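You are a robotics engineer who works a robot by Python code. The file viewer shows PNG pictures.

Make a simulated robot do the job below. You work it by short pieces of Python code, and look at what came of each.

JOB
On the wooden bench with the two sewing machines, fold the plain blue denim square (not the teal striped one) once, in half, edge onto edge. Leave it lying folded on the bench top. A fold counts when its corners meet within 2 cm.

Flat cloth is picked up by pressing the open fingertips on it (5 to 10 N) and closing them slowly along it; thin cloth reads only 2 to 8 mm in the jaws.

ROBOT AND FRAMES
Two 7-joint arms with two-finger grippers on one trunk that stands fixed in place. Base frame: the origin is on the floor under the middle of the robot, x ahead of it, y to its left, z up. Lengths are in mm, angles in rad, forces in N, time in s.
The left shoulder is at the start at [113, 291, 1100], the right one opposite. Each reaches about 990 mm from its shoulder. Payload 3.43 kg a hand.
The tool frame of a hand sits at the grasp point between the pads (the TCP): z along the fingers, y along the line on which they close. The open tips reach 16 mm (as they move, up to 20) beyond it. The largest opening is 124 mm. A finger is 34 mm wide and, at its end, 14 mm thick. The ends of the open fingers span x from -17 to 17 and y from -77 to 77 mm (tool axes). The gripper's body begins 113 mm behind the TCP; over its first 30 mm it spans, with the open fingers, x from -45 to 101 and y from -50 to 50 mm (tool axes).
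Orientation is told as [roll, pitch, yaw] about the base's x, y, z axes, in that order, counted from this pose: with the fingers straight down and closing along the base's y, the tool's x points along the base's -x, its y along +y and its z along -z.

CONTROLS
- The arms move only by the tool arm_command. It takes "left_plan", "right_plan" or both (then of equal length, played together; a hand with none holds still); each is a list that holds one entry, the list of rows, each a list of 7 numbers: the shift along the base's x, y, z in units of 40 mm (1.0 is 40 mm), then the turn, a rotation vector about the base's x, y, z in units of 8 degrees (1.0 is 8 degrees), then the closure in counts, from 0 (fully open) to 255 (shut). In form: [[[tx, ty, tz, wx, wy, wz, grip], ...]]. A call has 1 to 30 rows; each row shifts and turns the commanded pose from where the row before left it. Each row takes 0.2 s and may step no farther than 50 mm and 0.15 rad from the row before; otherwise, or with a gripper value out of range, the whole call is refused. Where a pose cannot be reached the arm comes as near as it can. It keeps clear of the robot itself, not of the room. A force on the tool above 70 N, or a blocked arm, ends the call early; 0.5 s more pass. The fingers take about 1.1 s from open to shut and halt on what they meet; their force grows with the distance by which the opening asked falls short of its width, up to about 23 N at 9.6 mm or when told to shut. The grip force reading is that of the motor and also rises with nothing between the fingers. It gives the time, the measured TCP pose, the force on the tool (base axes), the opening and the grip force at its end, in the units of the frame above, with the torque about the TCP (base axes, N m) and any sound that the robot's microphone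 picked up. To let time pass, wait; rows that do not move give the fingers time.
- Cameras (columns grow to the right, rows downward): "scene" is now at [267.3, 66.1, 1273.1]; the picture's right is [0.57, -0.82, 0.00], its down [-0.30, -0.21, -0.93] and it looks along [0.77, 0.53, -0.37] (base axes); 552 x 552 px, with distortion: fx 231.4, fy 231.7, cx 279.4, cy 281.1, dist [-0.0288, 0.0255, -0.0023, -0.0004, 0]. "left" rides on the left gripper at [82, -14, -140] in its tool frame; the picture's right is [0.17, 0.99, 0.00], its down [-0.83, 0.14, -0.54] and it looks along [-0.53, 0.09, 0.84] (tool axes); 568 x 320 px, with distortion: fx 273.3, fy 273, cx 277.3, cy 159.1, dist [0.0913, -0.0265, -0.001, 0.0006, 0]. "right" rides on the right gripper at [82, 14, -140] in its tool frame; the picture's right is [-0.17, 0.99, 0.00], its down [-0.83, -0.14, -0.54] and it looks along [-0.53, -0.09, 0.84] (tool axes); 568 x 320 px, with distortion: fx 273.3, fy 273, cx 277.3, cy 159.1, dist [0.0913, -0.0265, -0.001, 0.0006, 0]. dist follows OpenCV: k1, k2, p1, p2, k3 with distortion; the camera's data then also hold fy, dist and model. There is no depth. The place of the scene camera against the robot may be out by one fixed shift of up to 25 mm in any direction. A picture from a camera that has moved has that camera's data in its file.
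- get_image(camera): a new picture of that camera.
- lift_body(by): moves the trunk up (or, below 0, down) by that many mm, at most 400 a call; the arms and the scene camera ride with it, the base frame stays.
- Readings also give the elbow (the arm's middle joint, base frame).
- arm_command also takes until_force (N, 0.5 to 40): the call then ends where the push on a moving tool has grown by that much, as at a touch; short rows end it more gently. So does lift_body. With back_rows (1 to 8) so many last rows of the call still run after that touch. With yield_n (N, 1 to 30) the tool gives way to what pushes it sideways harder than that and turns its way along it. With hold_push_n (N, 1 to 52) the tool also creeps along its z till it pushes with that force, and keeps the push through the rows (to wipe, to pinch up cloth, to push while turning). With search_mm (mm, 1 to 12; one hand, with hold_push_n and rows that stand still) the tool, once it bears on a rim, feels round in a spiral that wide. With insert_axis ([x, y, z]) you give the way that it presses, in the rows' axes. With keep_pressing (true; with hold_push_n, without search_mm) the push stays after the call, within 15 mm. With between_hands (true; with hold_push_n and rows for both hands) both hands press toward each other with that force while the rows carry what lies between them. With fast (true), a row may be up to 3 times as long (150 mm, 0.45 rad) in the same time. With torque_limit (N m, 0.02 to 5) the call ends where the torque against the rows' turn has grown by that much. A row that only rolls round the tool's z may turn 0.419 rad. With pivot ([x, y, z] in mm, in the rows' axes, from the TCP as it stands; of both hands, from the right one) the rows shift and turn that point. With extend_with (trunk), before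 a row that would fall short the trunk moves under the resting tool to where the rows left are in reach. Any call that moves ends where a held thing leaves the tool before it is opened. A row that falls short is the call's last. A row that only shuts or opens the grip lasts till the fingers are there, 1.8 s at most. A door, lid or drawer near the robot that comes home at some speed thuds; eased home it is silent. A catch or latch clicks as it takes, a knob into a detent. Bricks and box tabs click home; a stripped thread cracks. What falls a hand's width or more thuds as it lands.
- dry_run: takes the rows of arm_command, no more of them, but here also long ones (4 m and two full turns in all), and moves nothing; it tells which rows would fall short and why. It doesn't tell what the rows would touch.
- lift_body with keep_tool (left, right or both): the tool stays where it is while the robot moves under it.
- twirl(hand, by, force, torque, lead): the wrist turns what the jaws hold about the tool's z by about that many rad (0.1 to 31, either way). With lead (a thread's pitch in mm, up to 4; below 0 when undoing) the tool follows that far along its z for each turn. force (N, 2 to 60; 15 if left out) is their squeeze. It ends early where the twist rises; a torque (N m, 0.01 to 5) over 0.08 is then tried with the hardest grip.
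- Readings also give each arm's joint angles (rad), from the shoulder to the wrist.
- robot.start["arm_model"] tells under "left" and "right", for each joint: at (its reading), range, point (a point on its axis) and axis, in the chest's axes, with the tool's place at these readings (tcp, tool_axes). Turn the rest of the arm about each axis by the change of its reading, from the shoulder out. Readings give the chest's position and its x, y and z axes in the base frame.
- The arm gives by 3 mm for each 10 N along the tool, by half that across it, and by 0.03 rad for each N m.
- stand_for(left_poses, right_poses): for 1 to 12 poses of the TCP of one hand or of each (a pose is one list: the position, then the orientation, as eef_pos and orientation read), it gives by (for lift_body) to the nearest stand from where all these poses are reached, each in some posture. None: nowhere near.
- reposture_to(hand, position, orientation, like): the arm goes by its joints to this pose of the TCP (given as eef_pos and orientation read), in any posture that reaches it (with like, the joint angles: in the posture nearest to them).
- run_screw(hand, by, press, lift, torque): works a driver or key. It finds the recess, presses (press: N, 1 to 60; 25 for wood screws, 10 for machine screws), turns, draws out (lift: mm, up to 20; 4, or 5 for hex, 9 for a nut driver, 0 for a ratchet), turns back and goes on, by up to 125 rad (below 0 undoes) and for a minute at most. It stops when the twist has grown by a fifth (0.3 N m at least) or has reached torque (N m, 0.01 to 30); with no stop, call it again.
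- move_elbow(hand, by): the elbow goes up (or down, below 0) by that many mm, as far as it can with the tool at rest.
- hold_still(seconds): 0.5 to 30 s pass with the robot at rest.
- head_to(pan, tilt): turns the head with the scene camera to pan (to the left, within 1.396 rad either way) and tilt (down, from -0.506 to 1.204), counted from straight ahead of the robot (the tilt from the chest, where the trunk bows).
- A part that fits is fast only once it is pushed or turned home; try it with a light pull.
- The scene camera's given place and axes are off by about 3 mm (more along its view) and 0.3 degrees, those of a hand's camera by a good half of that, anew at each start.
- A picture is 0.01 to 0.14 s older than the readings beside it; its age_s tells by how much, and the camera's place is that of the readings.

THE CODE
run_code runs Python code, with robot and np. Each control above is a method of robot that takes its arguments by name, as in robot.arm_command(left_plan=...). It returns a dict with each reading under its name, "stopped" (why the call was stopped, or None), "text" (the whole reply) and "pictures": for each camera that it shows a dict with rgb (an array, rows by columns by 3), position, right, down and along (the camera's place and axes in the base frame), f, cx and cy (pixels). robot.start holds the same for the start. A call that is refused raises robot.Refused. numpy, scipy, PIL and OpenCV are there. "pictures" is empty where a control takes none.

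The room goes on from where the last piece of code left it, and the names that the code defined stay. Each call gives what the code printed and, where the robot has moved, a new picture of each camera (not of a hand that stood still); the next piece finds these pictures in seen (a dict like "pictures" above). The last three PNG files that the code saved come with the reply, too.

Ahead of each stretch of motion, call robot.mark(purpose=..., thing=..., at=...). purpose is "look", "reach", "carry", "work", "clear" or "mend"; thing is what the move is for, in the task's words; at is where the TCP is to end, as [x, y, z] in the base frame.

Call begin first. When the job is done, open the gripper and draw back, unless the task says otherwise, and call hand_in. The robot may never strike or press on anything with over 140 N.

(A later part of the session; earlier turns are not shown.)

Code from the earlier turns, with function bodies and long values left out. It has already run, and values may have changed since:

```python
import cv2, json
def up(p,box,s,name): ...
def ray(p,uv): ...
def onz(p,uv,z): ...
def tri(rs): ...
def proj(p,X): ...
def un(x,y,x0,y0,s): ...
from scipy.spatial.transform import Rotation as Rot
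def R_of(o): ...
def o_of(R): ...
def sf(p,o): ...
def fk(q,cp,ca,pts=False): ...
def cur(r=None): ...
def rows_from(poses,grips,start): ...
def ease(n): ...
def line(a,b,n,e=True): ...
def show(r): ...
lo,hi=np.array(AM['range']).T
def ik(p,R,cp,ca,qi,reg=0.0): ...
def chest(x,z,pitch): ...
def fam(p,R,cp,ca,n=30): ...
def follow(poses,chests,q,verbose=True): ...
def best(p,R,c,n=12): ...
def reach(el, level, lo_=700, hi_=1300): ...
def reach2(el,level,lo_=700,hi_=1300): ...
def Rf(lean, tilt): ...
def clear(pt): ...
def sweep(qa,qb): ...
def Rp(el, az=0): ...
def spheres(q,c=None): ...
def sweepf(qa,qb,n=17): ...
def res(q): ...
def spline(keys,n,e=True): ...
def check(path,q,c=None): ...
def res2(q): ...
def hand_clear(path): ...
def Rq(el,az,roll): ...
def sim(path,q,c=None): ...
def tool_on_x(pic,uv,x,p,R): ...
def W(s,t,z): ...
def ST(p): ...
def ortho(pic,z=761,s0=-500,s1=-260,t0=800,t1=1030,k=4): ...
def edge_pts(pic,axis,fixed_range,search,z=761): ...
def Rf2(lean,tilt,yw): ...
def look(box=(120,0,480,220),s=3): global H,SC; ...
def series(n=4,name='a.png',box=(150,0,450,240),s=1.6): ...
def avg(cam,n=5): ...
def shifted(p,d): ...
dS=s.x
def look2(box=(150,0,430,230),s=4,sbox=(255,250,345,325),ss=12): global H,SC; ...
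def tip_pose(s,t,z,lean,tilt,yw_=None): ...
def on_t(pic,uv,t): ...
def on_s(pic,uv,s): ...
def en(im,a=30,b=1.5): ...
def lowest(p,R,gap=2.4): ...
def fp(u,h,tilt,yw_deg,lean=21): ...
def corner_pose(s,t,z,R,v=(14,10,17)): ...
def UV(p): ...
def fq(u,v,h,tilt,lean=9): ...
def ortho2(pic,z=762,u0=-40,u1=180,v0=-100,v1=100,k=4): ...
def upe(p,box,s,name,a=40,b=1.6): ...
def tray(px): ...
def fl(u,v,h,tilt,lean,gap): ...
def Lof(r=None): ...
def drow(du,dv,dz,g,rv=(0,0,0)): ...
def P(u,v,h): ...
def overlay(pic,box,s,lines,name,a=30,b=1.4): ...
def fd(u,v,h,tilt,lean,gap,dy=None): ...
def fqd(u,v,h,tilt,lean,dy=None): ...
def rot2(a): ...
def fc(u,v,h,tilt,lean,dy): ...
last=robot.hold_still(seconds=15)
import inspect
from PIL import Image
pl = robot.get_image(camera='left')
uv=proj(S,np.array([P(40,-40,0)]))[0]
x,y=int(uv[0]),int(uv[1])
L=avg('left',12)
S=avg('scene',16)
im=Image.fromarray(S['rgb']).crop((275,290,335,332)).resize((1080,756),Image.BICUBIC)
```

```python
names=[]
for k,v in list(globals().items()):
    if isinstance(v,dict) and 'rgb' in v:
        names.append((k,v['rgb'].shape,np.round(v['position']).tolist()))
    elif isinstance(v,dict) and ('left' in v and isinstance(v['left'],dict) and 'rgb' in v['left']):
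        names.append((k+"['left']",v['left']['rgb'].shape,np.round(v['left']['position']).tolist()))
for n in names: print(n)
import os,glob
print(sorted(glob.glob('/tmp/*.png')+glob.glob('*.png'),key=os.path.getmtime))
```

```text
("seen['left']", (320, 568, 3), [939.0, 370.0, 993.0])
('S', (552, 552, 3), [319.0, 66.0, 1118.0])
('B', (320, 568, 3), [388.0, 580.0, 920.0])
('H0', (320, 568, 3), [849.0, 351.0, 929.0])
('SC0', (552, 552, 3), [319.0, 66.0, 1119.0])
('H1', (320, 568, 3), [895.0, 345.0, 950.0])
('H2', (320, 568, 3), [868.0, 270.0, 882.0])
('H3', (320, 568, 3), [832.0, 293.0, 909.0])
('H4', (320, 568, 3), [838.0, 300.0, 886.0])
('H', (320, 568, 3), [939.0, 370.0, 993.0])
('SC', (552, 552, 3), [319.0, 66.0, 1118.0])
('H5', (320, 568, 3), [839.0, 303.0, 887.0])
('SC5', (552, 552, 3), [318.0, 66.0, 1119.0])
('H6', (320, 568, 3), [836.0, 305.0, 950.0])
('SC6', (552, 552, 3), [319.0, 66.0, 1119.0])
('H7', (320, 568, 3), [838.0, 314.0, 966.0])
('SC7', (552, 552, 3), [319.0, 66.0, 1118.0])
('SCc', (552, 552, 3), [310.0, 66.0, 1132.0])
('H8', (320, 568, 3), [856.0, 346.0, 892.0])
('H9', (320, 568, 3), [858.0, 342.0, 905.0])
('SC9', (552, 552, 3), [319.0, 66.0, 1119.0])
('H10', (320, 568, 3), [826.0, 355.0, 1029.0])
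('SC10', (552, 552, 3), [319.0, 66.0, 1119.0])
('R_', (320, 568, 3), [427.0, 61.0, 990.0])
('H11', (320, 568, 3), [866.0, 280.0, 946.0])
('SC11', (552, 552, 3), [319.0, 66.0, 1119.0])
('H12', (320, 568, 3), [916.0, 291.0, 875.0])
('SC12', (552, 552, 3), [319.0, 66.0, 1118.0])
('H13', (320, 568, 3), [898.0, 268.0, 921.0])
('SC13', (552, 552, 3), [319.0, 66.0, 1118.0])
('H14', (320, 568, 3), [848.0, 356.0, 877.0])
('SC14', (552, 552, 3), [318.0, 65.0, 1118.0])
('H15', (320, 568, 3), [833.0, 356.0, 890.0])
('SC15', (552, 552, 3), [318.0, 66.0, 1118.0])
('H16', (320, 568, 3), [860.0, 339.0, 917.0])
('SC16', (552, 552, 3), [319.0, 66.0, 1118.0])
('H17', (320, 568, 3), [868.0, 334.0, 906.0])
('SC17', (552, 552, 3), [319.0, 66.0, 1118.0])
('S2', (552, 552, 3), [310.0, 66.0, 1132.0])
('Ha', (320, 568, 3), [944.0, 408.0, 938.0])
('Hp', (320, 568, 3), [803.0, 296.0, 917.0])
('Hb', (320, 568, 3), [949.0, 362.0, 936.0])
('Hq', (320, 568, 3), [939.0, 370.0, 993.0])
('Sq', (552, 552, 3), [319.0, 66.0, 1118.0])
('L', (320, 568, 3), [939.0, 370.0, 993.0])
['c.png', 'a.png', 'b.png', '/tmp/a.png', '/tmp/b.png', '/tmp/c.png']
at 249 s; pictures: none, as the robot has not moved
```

```python
ims=[]
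for n in ['H0','H1','H10','H11','H12','H13','H14','H15','H16','H17','Ha','Hp','Hb','L']:
    im=globals()[n]['rgb'].copy(); im=np.ascontiguousarray(im)
    cv2.putText(im,n,(5,20),0,0.7,(255,0,0),2); ims.append(im)
def grid(l,c):
    while len(l)%c: l.append(np.zeros_like(l[0]))
    return np.vstack([np.hstack(l[i:i+c]) for i in range(0,len(l),c)])
Image.fromarray(grid(ims[:6],2)).save('/tmp/a.png')
Image.fromarray(grid(ims[6:10],2)).save('/tmp/b.png')
Image.fromarray(grid(ims[10:],2)).save('/tmp/c.png')
```

```text
at 249 s; pictures: a.png, b.png, c.png
```

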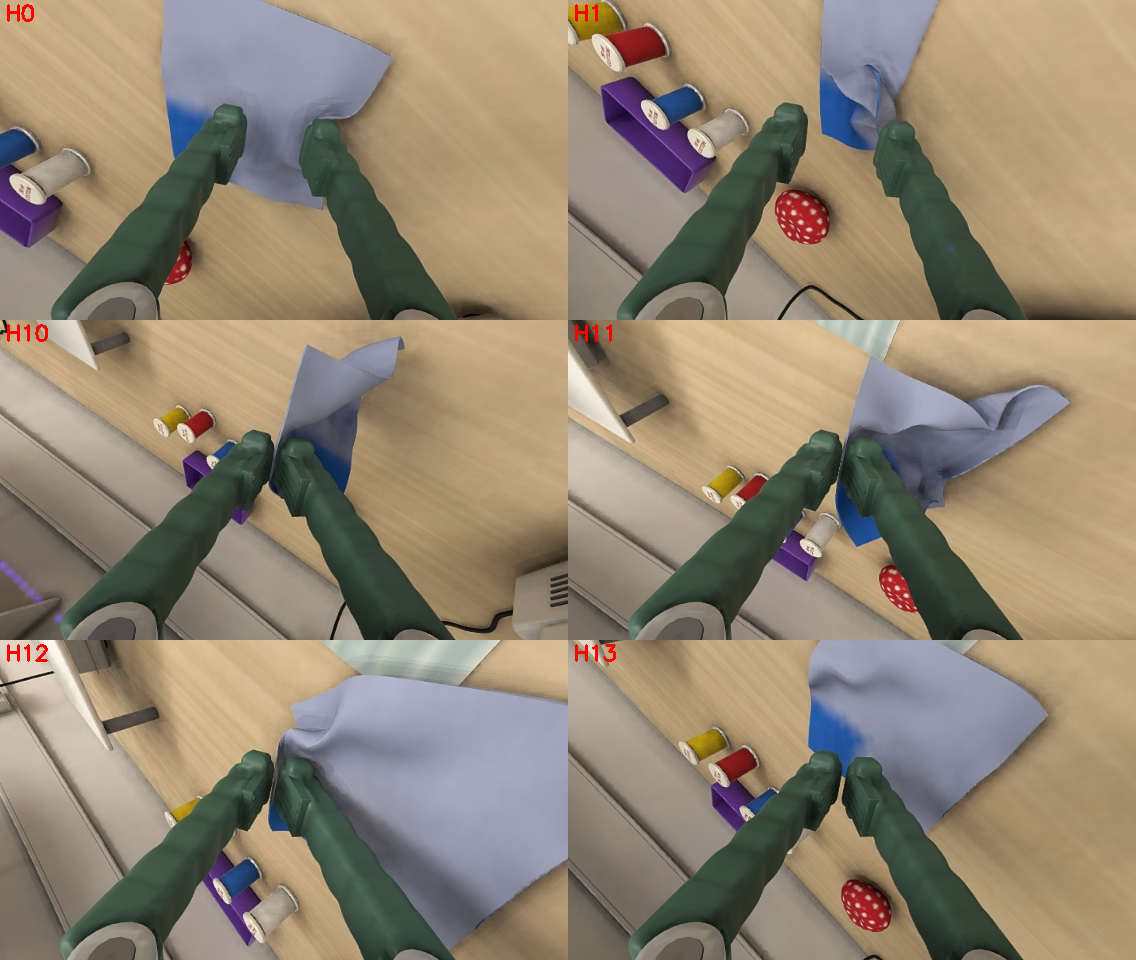

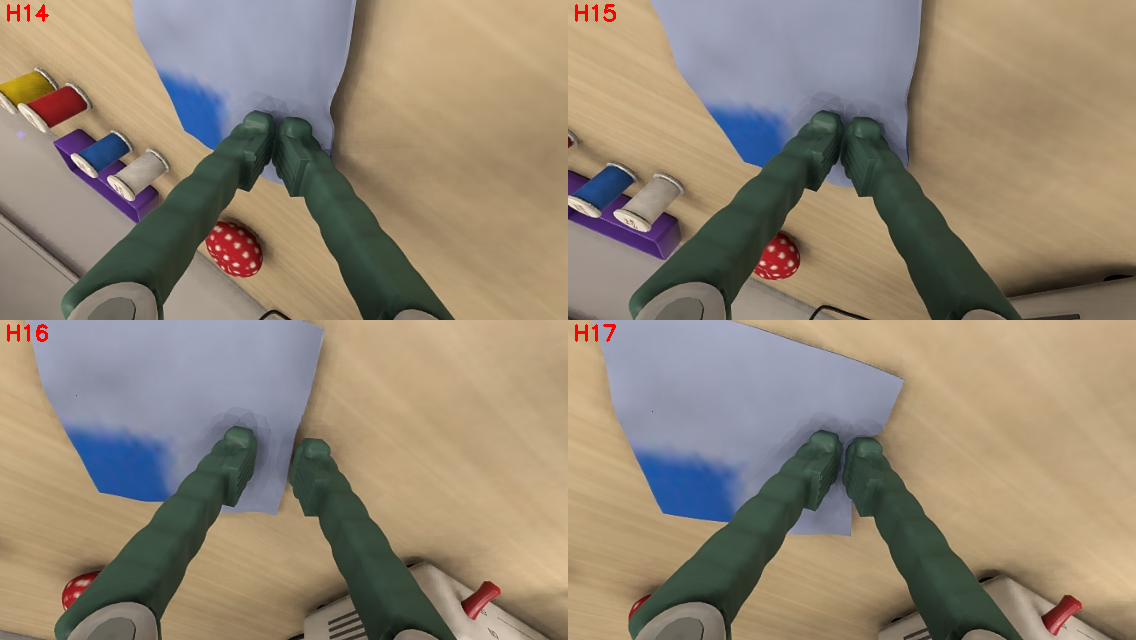

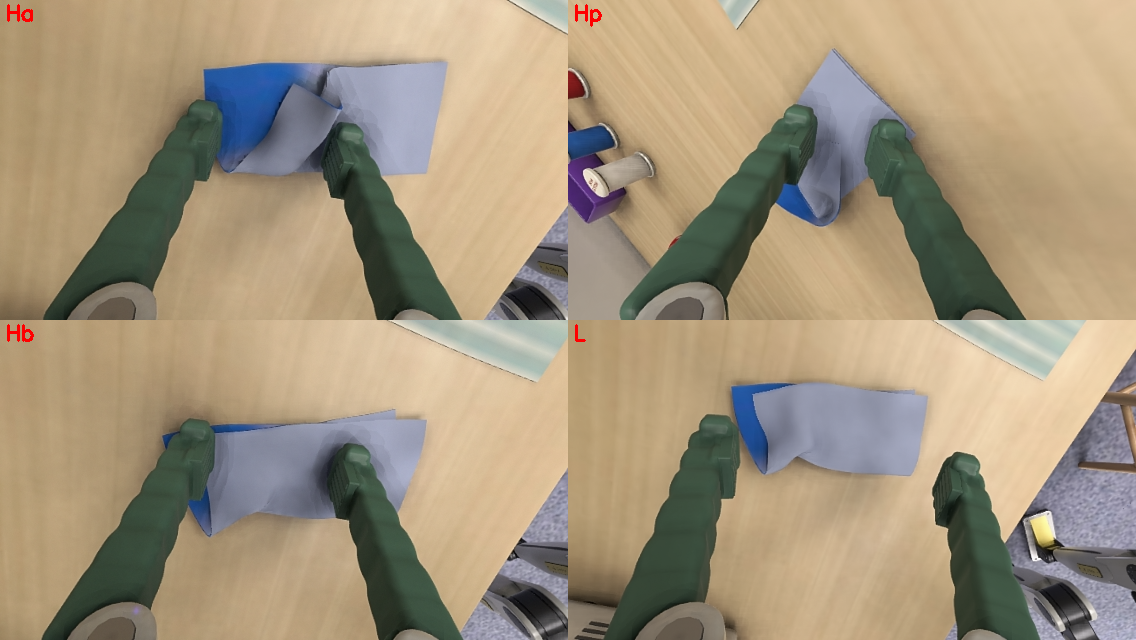

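```python
q1=np.array(last['left_joint angles']); c1=(last['chest position'],last['chest axes'])
p0,R0=cur()
print(p0,q1,lo,hi)
def retreat(d,rv,n=8):
    path=[]
    for i in range(1,n+1):
        s=i/n; e=s*s*(3-2*s); ez=1-(1-e)**1.6
        p=p0+np.array([d[0]*e,d[1]*e,d[2]*ez])
        path.append((p,Rot.from_rotvec(np.array(rv)*e).as_matrix()@R0))
    return path
for d in ([-90,-40,90],[-120,-50,100],[-60,-30,110],[-140,-60,90]):
    for rv in ([0,0,0],[0,-0.15,0],[0,-0.3,0]):
        q,m,em,mg=sim(retreat(d,rv),q1)
        print(d,rv,np.round(q,2),np.round(m),round(em,2),round(mg,3))
```

```text
[889.4 390.  838.3] [ 2.281  0.133 -0.079  0.524  0.667 -1.937  1.789] [-1.15192 -0.40143 -2.56563  0.03491 -1.46608 -2.00713 -3.00197] [2.96706 2.56563 2.56563 2.51327 1.46608 2.00713 3.00197]
[-90, -40, 90] [0, 0, 0] [ 2.63  0.04 -0.27  0.03  1.07 -2.01  1.41] [ 92. 239. 143.] 0.23 0.0
[-90, -40, 90] [0, -0.15, 0] [ 2.63  0.03 -0.31  0.03  1.43 -2.01  1.06] [ 91. 237. 140.] 0.27 0.0
[-90, -40, 90] [0, -0.3, 0] [ 2.64  0.04 -0.29  0.03  1.47 -2.01  1.01] [ 90. 236. 137.] 0.33 0.0
[-120, -50, 100] [0, 0, 0] [ 2.65  0.04 -0.23  0.03  0.91 -2.01  1.57] [ 92. 238. 141.] 0.37 0.0
[-120, -50, 100] [0, -0.15, 0] [ 2.65  0.02 -0.29  0.03  1.29 -2.01  1.2 ] [ 91. 236. 138.] 0.41 0.0
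[-120, -50, 100] [0, -0.3, 0] [ 2.65  0.03 -0.29  0.03  1.47 -2.01  1.02] [ 90. 234. 135.] 0.46 0.0
[-60, -30, 110] [0, 0, 0] [ 2.66  0.05 -0.28  0.03  1.11 -2.01  1.37] [ 92. 241. 147.] 0.07 0.0
[-60, -30, 110] [0, -0.15, 0] [ 2.66  0.04 -0.31  0.03  1.46 -2.01  1.03] [ 91. 240. 143.] 0.11 0.0
[-60, -30, 110] [0, -0.3, 0] [ 2.67  0.05 -0.25  0.03  1.47 -1.96  1.01] [ 91. 238. 140.] 0.2 0.0
[-140, -60, 90] [0, 0, 0] [ 2.64  0.03 -0.22  0.03  0.87 -2.01  1.61] [ 92. 237. 138.] 0.48 0.0
[-140, -60, 90] [0, -0.15, 0] [ 2.64  0.01 -0.29  0.03  1.26 -2.01  1.24] [ 91. 235. 136.] 0.51 0.0
[-140, -60, 90] [0, -0.3, 0] [ 2.64  0.01 -0.29  0.03  1.47 -2.01  1.04] [ 90. 234. 134.] 0.56 0.0
at 249 s; pictures: none, as the robot has not moved
```

```python
sp=spheres(q1,c1)
print(sp[0]); 
for x,r_ in sp[2]: print(np.round(x),r_)
print(last['left_elbow'], c1)
print(np.round(R0,3))
```

```text
[890.23610553 390.53074646 838.40448407]
[851. 335. 838.] 22
[930. 446. 839.] 22
[868. 406. 966.] 60
[940. 372. 992.] 35
[ 858.  412. 1024.] 45
[ 849.  419. 1078.] 55
[ 798.  365. 1047.] 55
[ 668.  352. 1001.] 55
[538. 340. 956.] 65
[539.4, 339.8, 955.9] ([140.7, 0.3, 966.3], [[0.7082, 0.0, -0.706], [0.0, 1.0, 0.0], [0.706, 0.0, 0.7082]])
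[[ 0.797 -0.579  0.17 ]
 [-0.568 -0.815 -0.116]
 [ 0.206 -0.004 -0.979]]
at 249 s; pictures: none, as the robot has not moved
```

```python
pf,Rf_=fk(q1,*c1)
def lift_path(dq,n=6):
    path=[]
    for e in ease(n):
        p,R=fk(q1+np.array(dq)*e,*c1)
        path.append((p-pf+p0,R@Rf_.T@R0))
    return path
for dq in ([0.16,0,0,0,0,0,0],[-0.16,0,0,0,0,0,0],[0.15,0,0,0.05,0,0.03,0]):
    path=lift_path(dq)
    q,m,em,mg=sim(path,q1)
    print(dq,np.round(path[-1][0]),np.round(q,2),np.round(m),round(em,4),round(mg,3))
path=lift_path([0.16,0,0,0,0,0,0])
plan=rows_from(path,[0]*len(path),(p0,R0))
print(np.round(plan[0],2))
print(robot.dry_run(left_plan=plan)['text'])
```

```text
[0.16, 0, 0, 0, 0, 0, 0] [898. 390. 957.] [ 2.43  0.14 -0.08  0.55  0.65 -1.95  1.8 ] [ 92. 244. 152.] 0.0 0.059
[-0.16, 0, 0, 0, 0, 0, 0] [862. 390. 723.] [ 2.12  0.13 -0.09  0.52  0.69 -1.94  1.76] [ 92. 223.  96.] 0.0 0.063
[0.15, 0, 0, 0.05, 0, 0.03, 0] [906. 394. 970.] [ 2.42  0.13 -0.08  0.59  0.66 -1.92  1.79] [ 92. 244. 152.] 0.0 0.065
[[ 0.05  0.    0.34  0.   -0.13 -0.    0.  ]
 [ 0.06  0.    0.52 -0.   -0.2   0.    0.  ]
 [ 0.06  0.    0.62 -0.   -0.24 -0.    0.  ]
 [ 0.04 -0.    0.62 -0.   -0.24 -0.    0.  ]
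 [ 0.01 -0.    0.52  0.   -0.2  -0.    0.  ]
 [ 0.    0.    0.35 -0.   -0.13 -0.    0.  ]]
every row is in reach
at 249 s; pictures: scene
```

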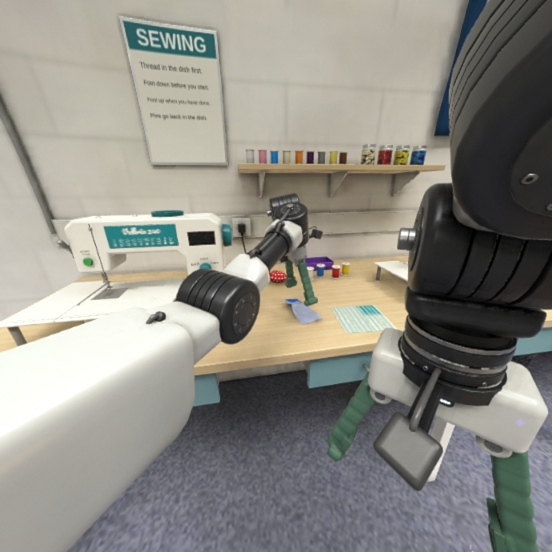

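```python
robot.mark(purpose='clear', thing='the folded blue denim square', at=[float(x) for x in path[-1][0]])
r=robot.arm_command(left_plan=plan)
last=r
show(r)
```

```text
stopped None
time_s 250.9
left_eef_pos [896.1, 389.8, 958.8]
left_orientation [-0.099, 0.334, 2.502]
left_ft_force [0.1, 0.5, 0.5]
left_torque [0.01, -0.03, -0.01]
left_finger_gap 124.1
left_grip_force 0.0
left_joint angles [2.438, 0.133, -0.082, 0.534, 0.656, -1.946, 1.806]
left_elbow [529.0, 338.0, 1012.8]
at 251 s; pictures: scene, left
```

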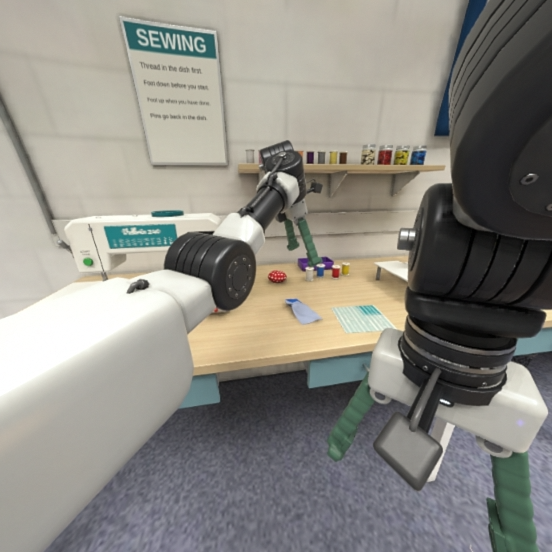

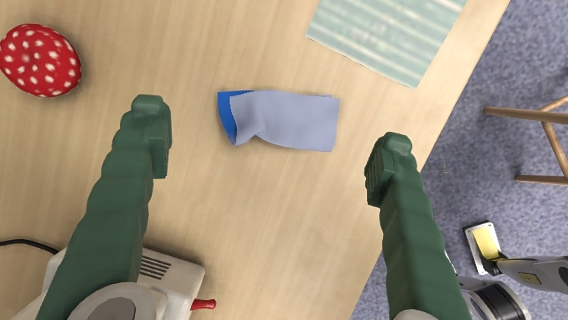

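```python
L2=avg('left',10); S2_=avg('scene',10)
Image.fromarray(ortho2(L2,764,-40,140,-150,60,4)).save('/tmp/a.png')
im=Image.fromarray(L2['rgb']).crop((205,75,355,165)).resize((1200,720),Image.BICUBIC); im.save('/tmp/b.png')
upe(S2_,(230,240,420,350),6,'/tmp/c.png',20,1.2)
print(UV(np.array(L2['position'])))
def sub(pic,pt,w=3):
    g=cv2.cvtColor(pic['rgb'],cv2.COLOR_RGB2BGR)[...,0].astype(np.float32)
    return pt
```

```text
[ 67.  -56.7 357.3]
at 251 s; pictures: a.png, b.png, c.png
```

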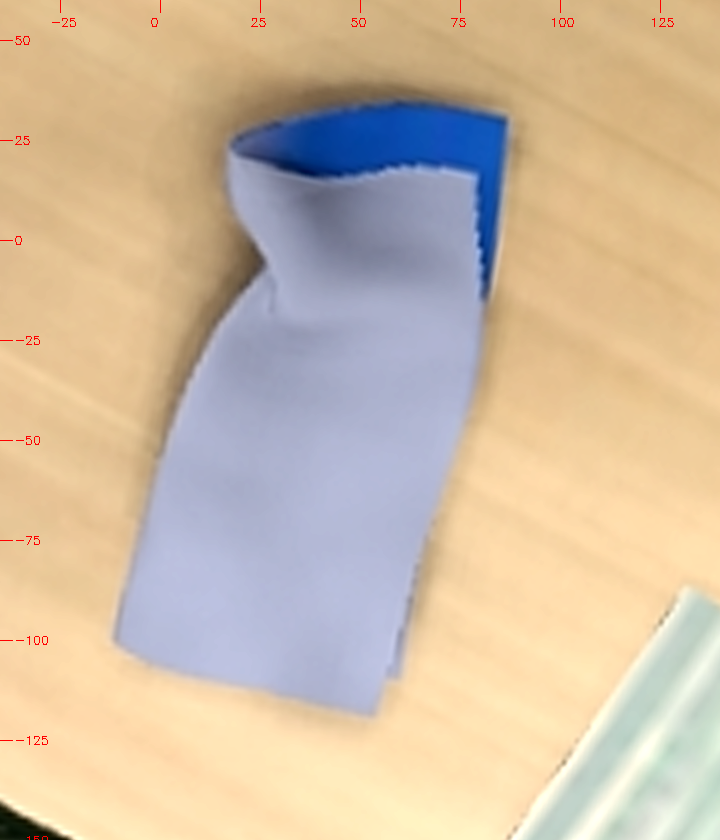

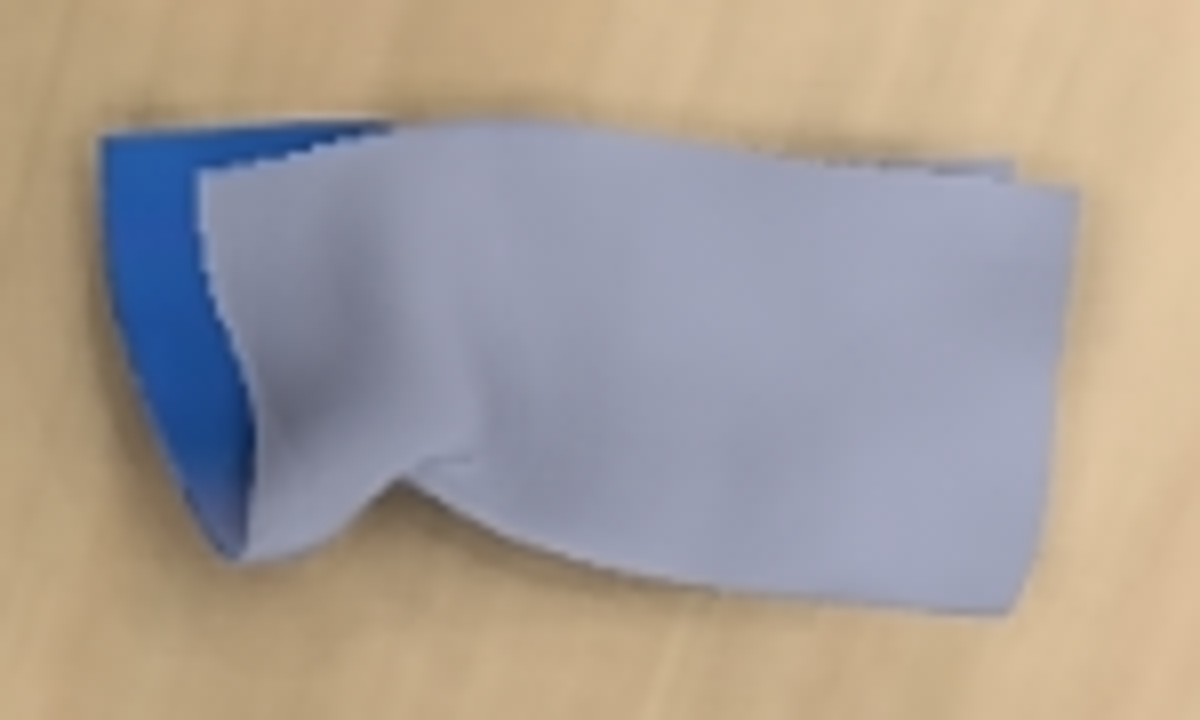

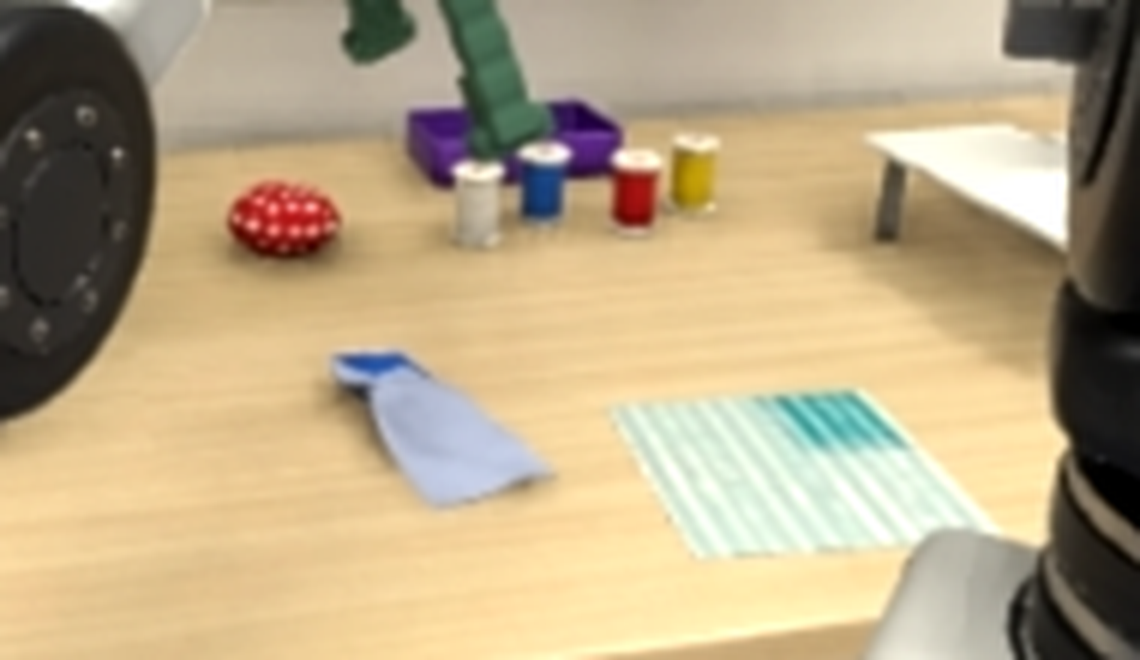

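```python
from scipy.ndimage import map_coordinates
def edge_pts(pic,a,b,n=12,w=3.0):
    g=pic['rgb'].astype(float)@np.array([0.5,0.4,0.1])
    a=np.array(a,float);b=np.array(b,float);t=(b-a)/np.linalg.norm(b-a);nn=np.array([-t[1],t[0]])
    out=[]
    for s in np.linspace(0,1,n):
        c=a+(b-a)*s;ss=np.linspace(-w,w,61);pts=c+ss[:,None]*nn
        v=map_coordinates(g,[pts[:,1],pts[:,0]],order=1)
        lo_,hi_=v[:6].mean(),v[-6:].mean();f=(v-lo_)/(hi_-lo_)
        out.append(c+nn*(w-np.trapezoid(f,ss)))
    return np.array(out)
def fitl(p):
    m=p.mean(0);d=np.linalg.svd(p-m)[2][0];return m,d
def isect(l1,l2):
    s=np.linalg.solve(np.c_[l1[1],-l2[1]],l2[0]-l1[0]);return l1[0]+l1[1]*s[0]
def px(x,y,x0,y0,k): return (x0+x/k-0.5,y0+y/k-0.5)
f1=lambda x,y:px(x,y,155,50,8); f2=lambda x,y:px(x,y,205,75,8)
fl1=isect(fitl(edge_pts(L,f1(262,190),f1(360,172),w=2.5)),fitl(edge_pts(L,f1(240,220),f1(256,310),w=2.5)))
ba1=isect(fitl(edge_pts(L,f1(92,130),f1(200,122),w=2.5)),fitl(edge_pts(L,f1(70,155),f1(80,270),w=2.5)))
fl2=isect(fitl(edge_pts(L2,f2(218,171),f2(280,160),w=2)),fitl(edge_pts(L2,f2(200,192),f2(207,255),w=2)))
ba2=isect(fitl(edge_pts(L2,f2(122,135),f2(200,130),w=2)),fitl(edge_pts(L2,f2(102,156),f2(106,230),w=2)))
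print(fl1,ba1,fl2,ba2)
A,e1=tri([ray(L,fl1),ray(L2,fl2)]);B_,e2=tri([ray(L,ba1),ray(L2,ba2)])
print('flap',UV(A),e1,'base',UV(B_),e2,'dist',np.linalg.norm(A-B_))
for hb in (762,764):
  for dh in (0,3,6,9):
    print(hb,dh,[round(float(np.linalg.norm(onz(p,a,hb+dh)-onz(p,b,hb))),1) for p,a,b in ((L,fl1,ba1),(L2,fl2,ba2))])
# scene view with candidates for the flap corner's height
Sx=shifted(S2_,dS); k=24; x0,y0=280,292
im=np.array(Image.fromarray(S2_['rgb']).crop((x0,y0,x0+32,y0+22)).resize((32*k,22*k),Image.BICUBIC))
for pt,col in ((ba1,(0,255,0)),(fl1,(255,0,0))):
    for z in (762,767,772,777):
        uv=proj(Sx,np.array([onz(L,pt,z)]))[0]
        c=(int((uv[0]+0.5-x0)*k),int((uv[1]+0.5-y0)*k));cv2.circle(im,c,4,col,-1);cv2.putText(im,str(z),(c[0]+6,c[1]+4),0,0.45,col,1)
Image.fromarray(im).save('/tmp/a.png')
```

```text
[183.60491761  73.6807353 ] [162.80622288  66.281946  ] [228.63399833  96.43928235] [216.96702502  91.69332339]
flap [ 79.4  21.5 -16. ] [0.1, 0.1] base [87.5 33.5 -7.8] [0.2, 0.2] dist 16.594941905712563
762 0 [15.9, 15.6]
762 3 [16.9, 16.5]
762 6 [18.4, 17.8]
762 9 [20.3, 19.6]
764 0 [15.8, 15.5]
764 3 [16.8, 16.4]
764 6 [18.3, 17.7]
764 9 [20.2, 19.5]
at 251 s; pictures: a.png
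```

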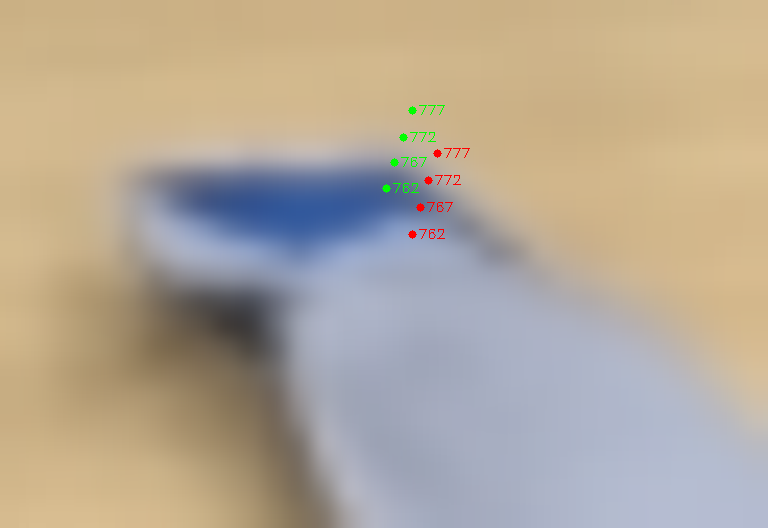

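Request:
hand_in()

```text
Handed in.
```

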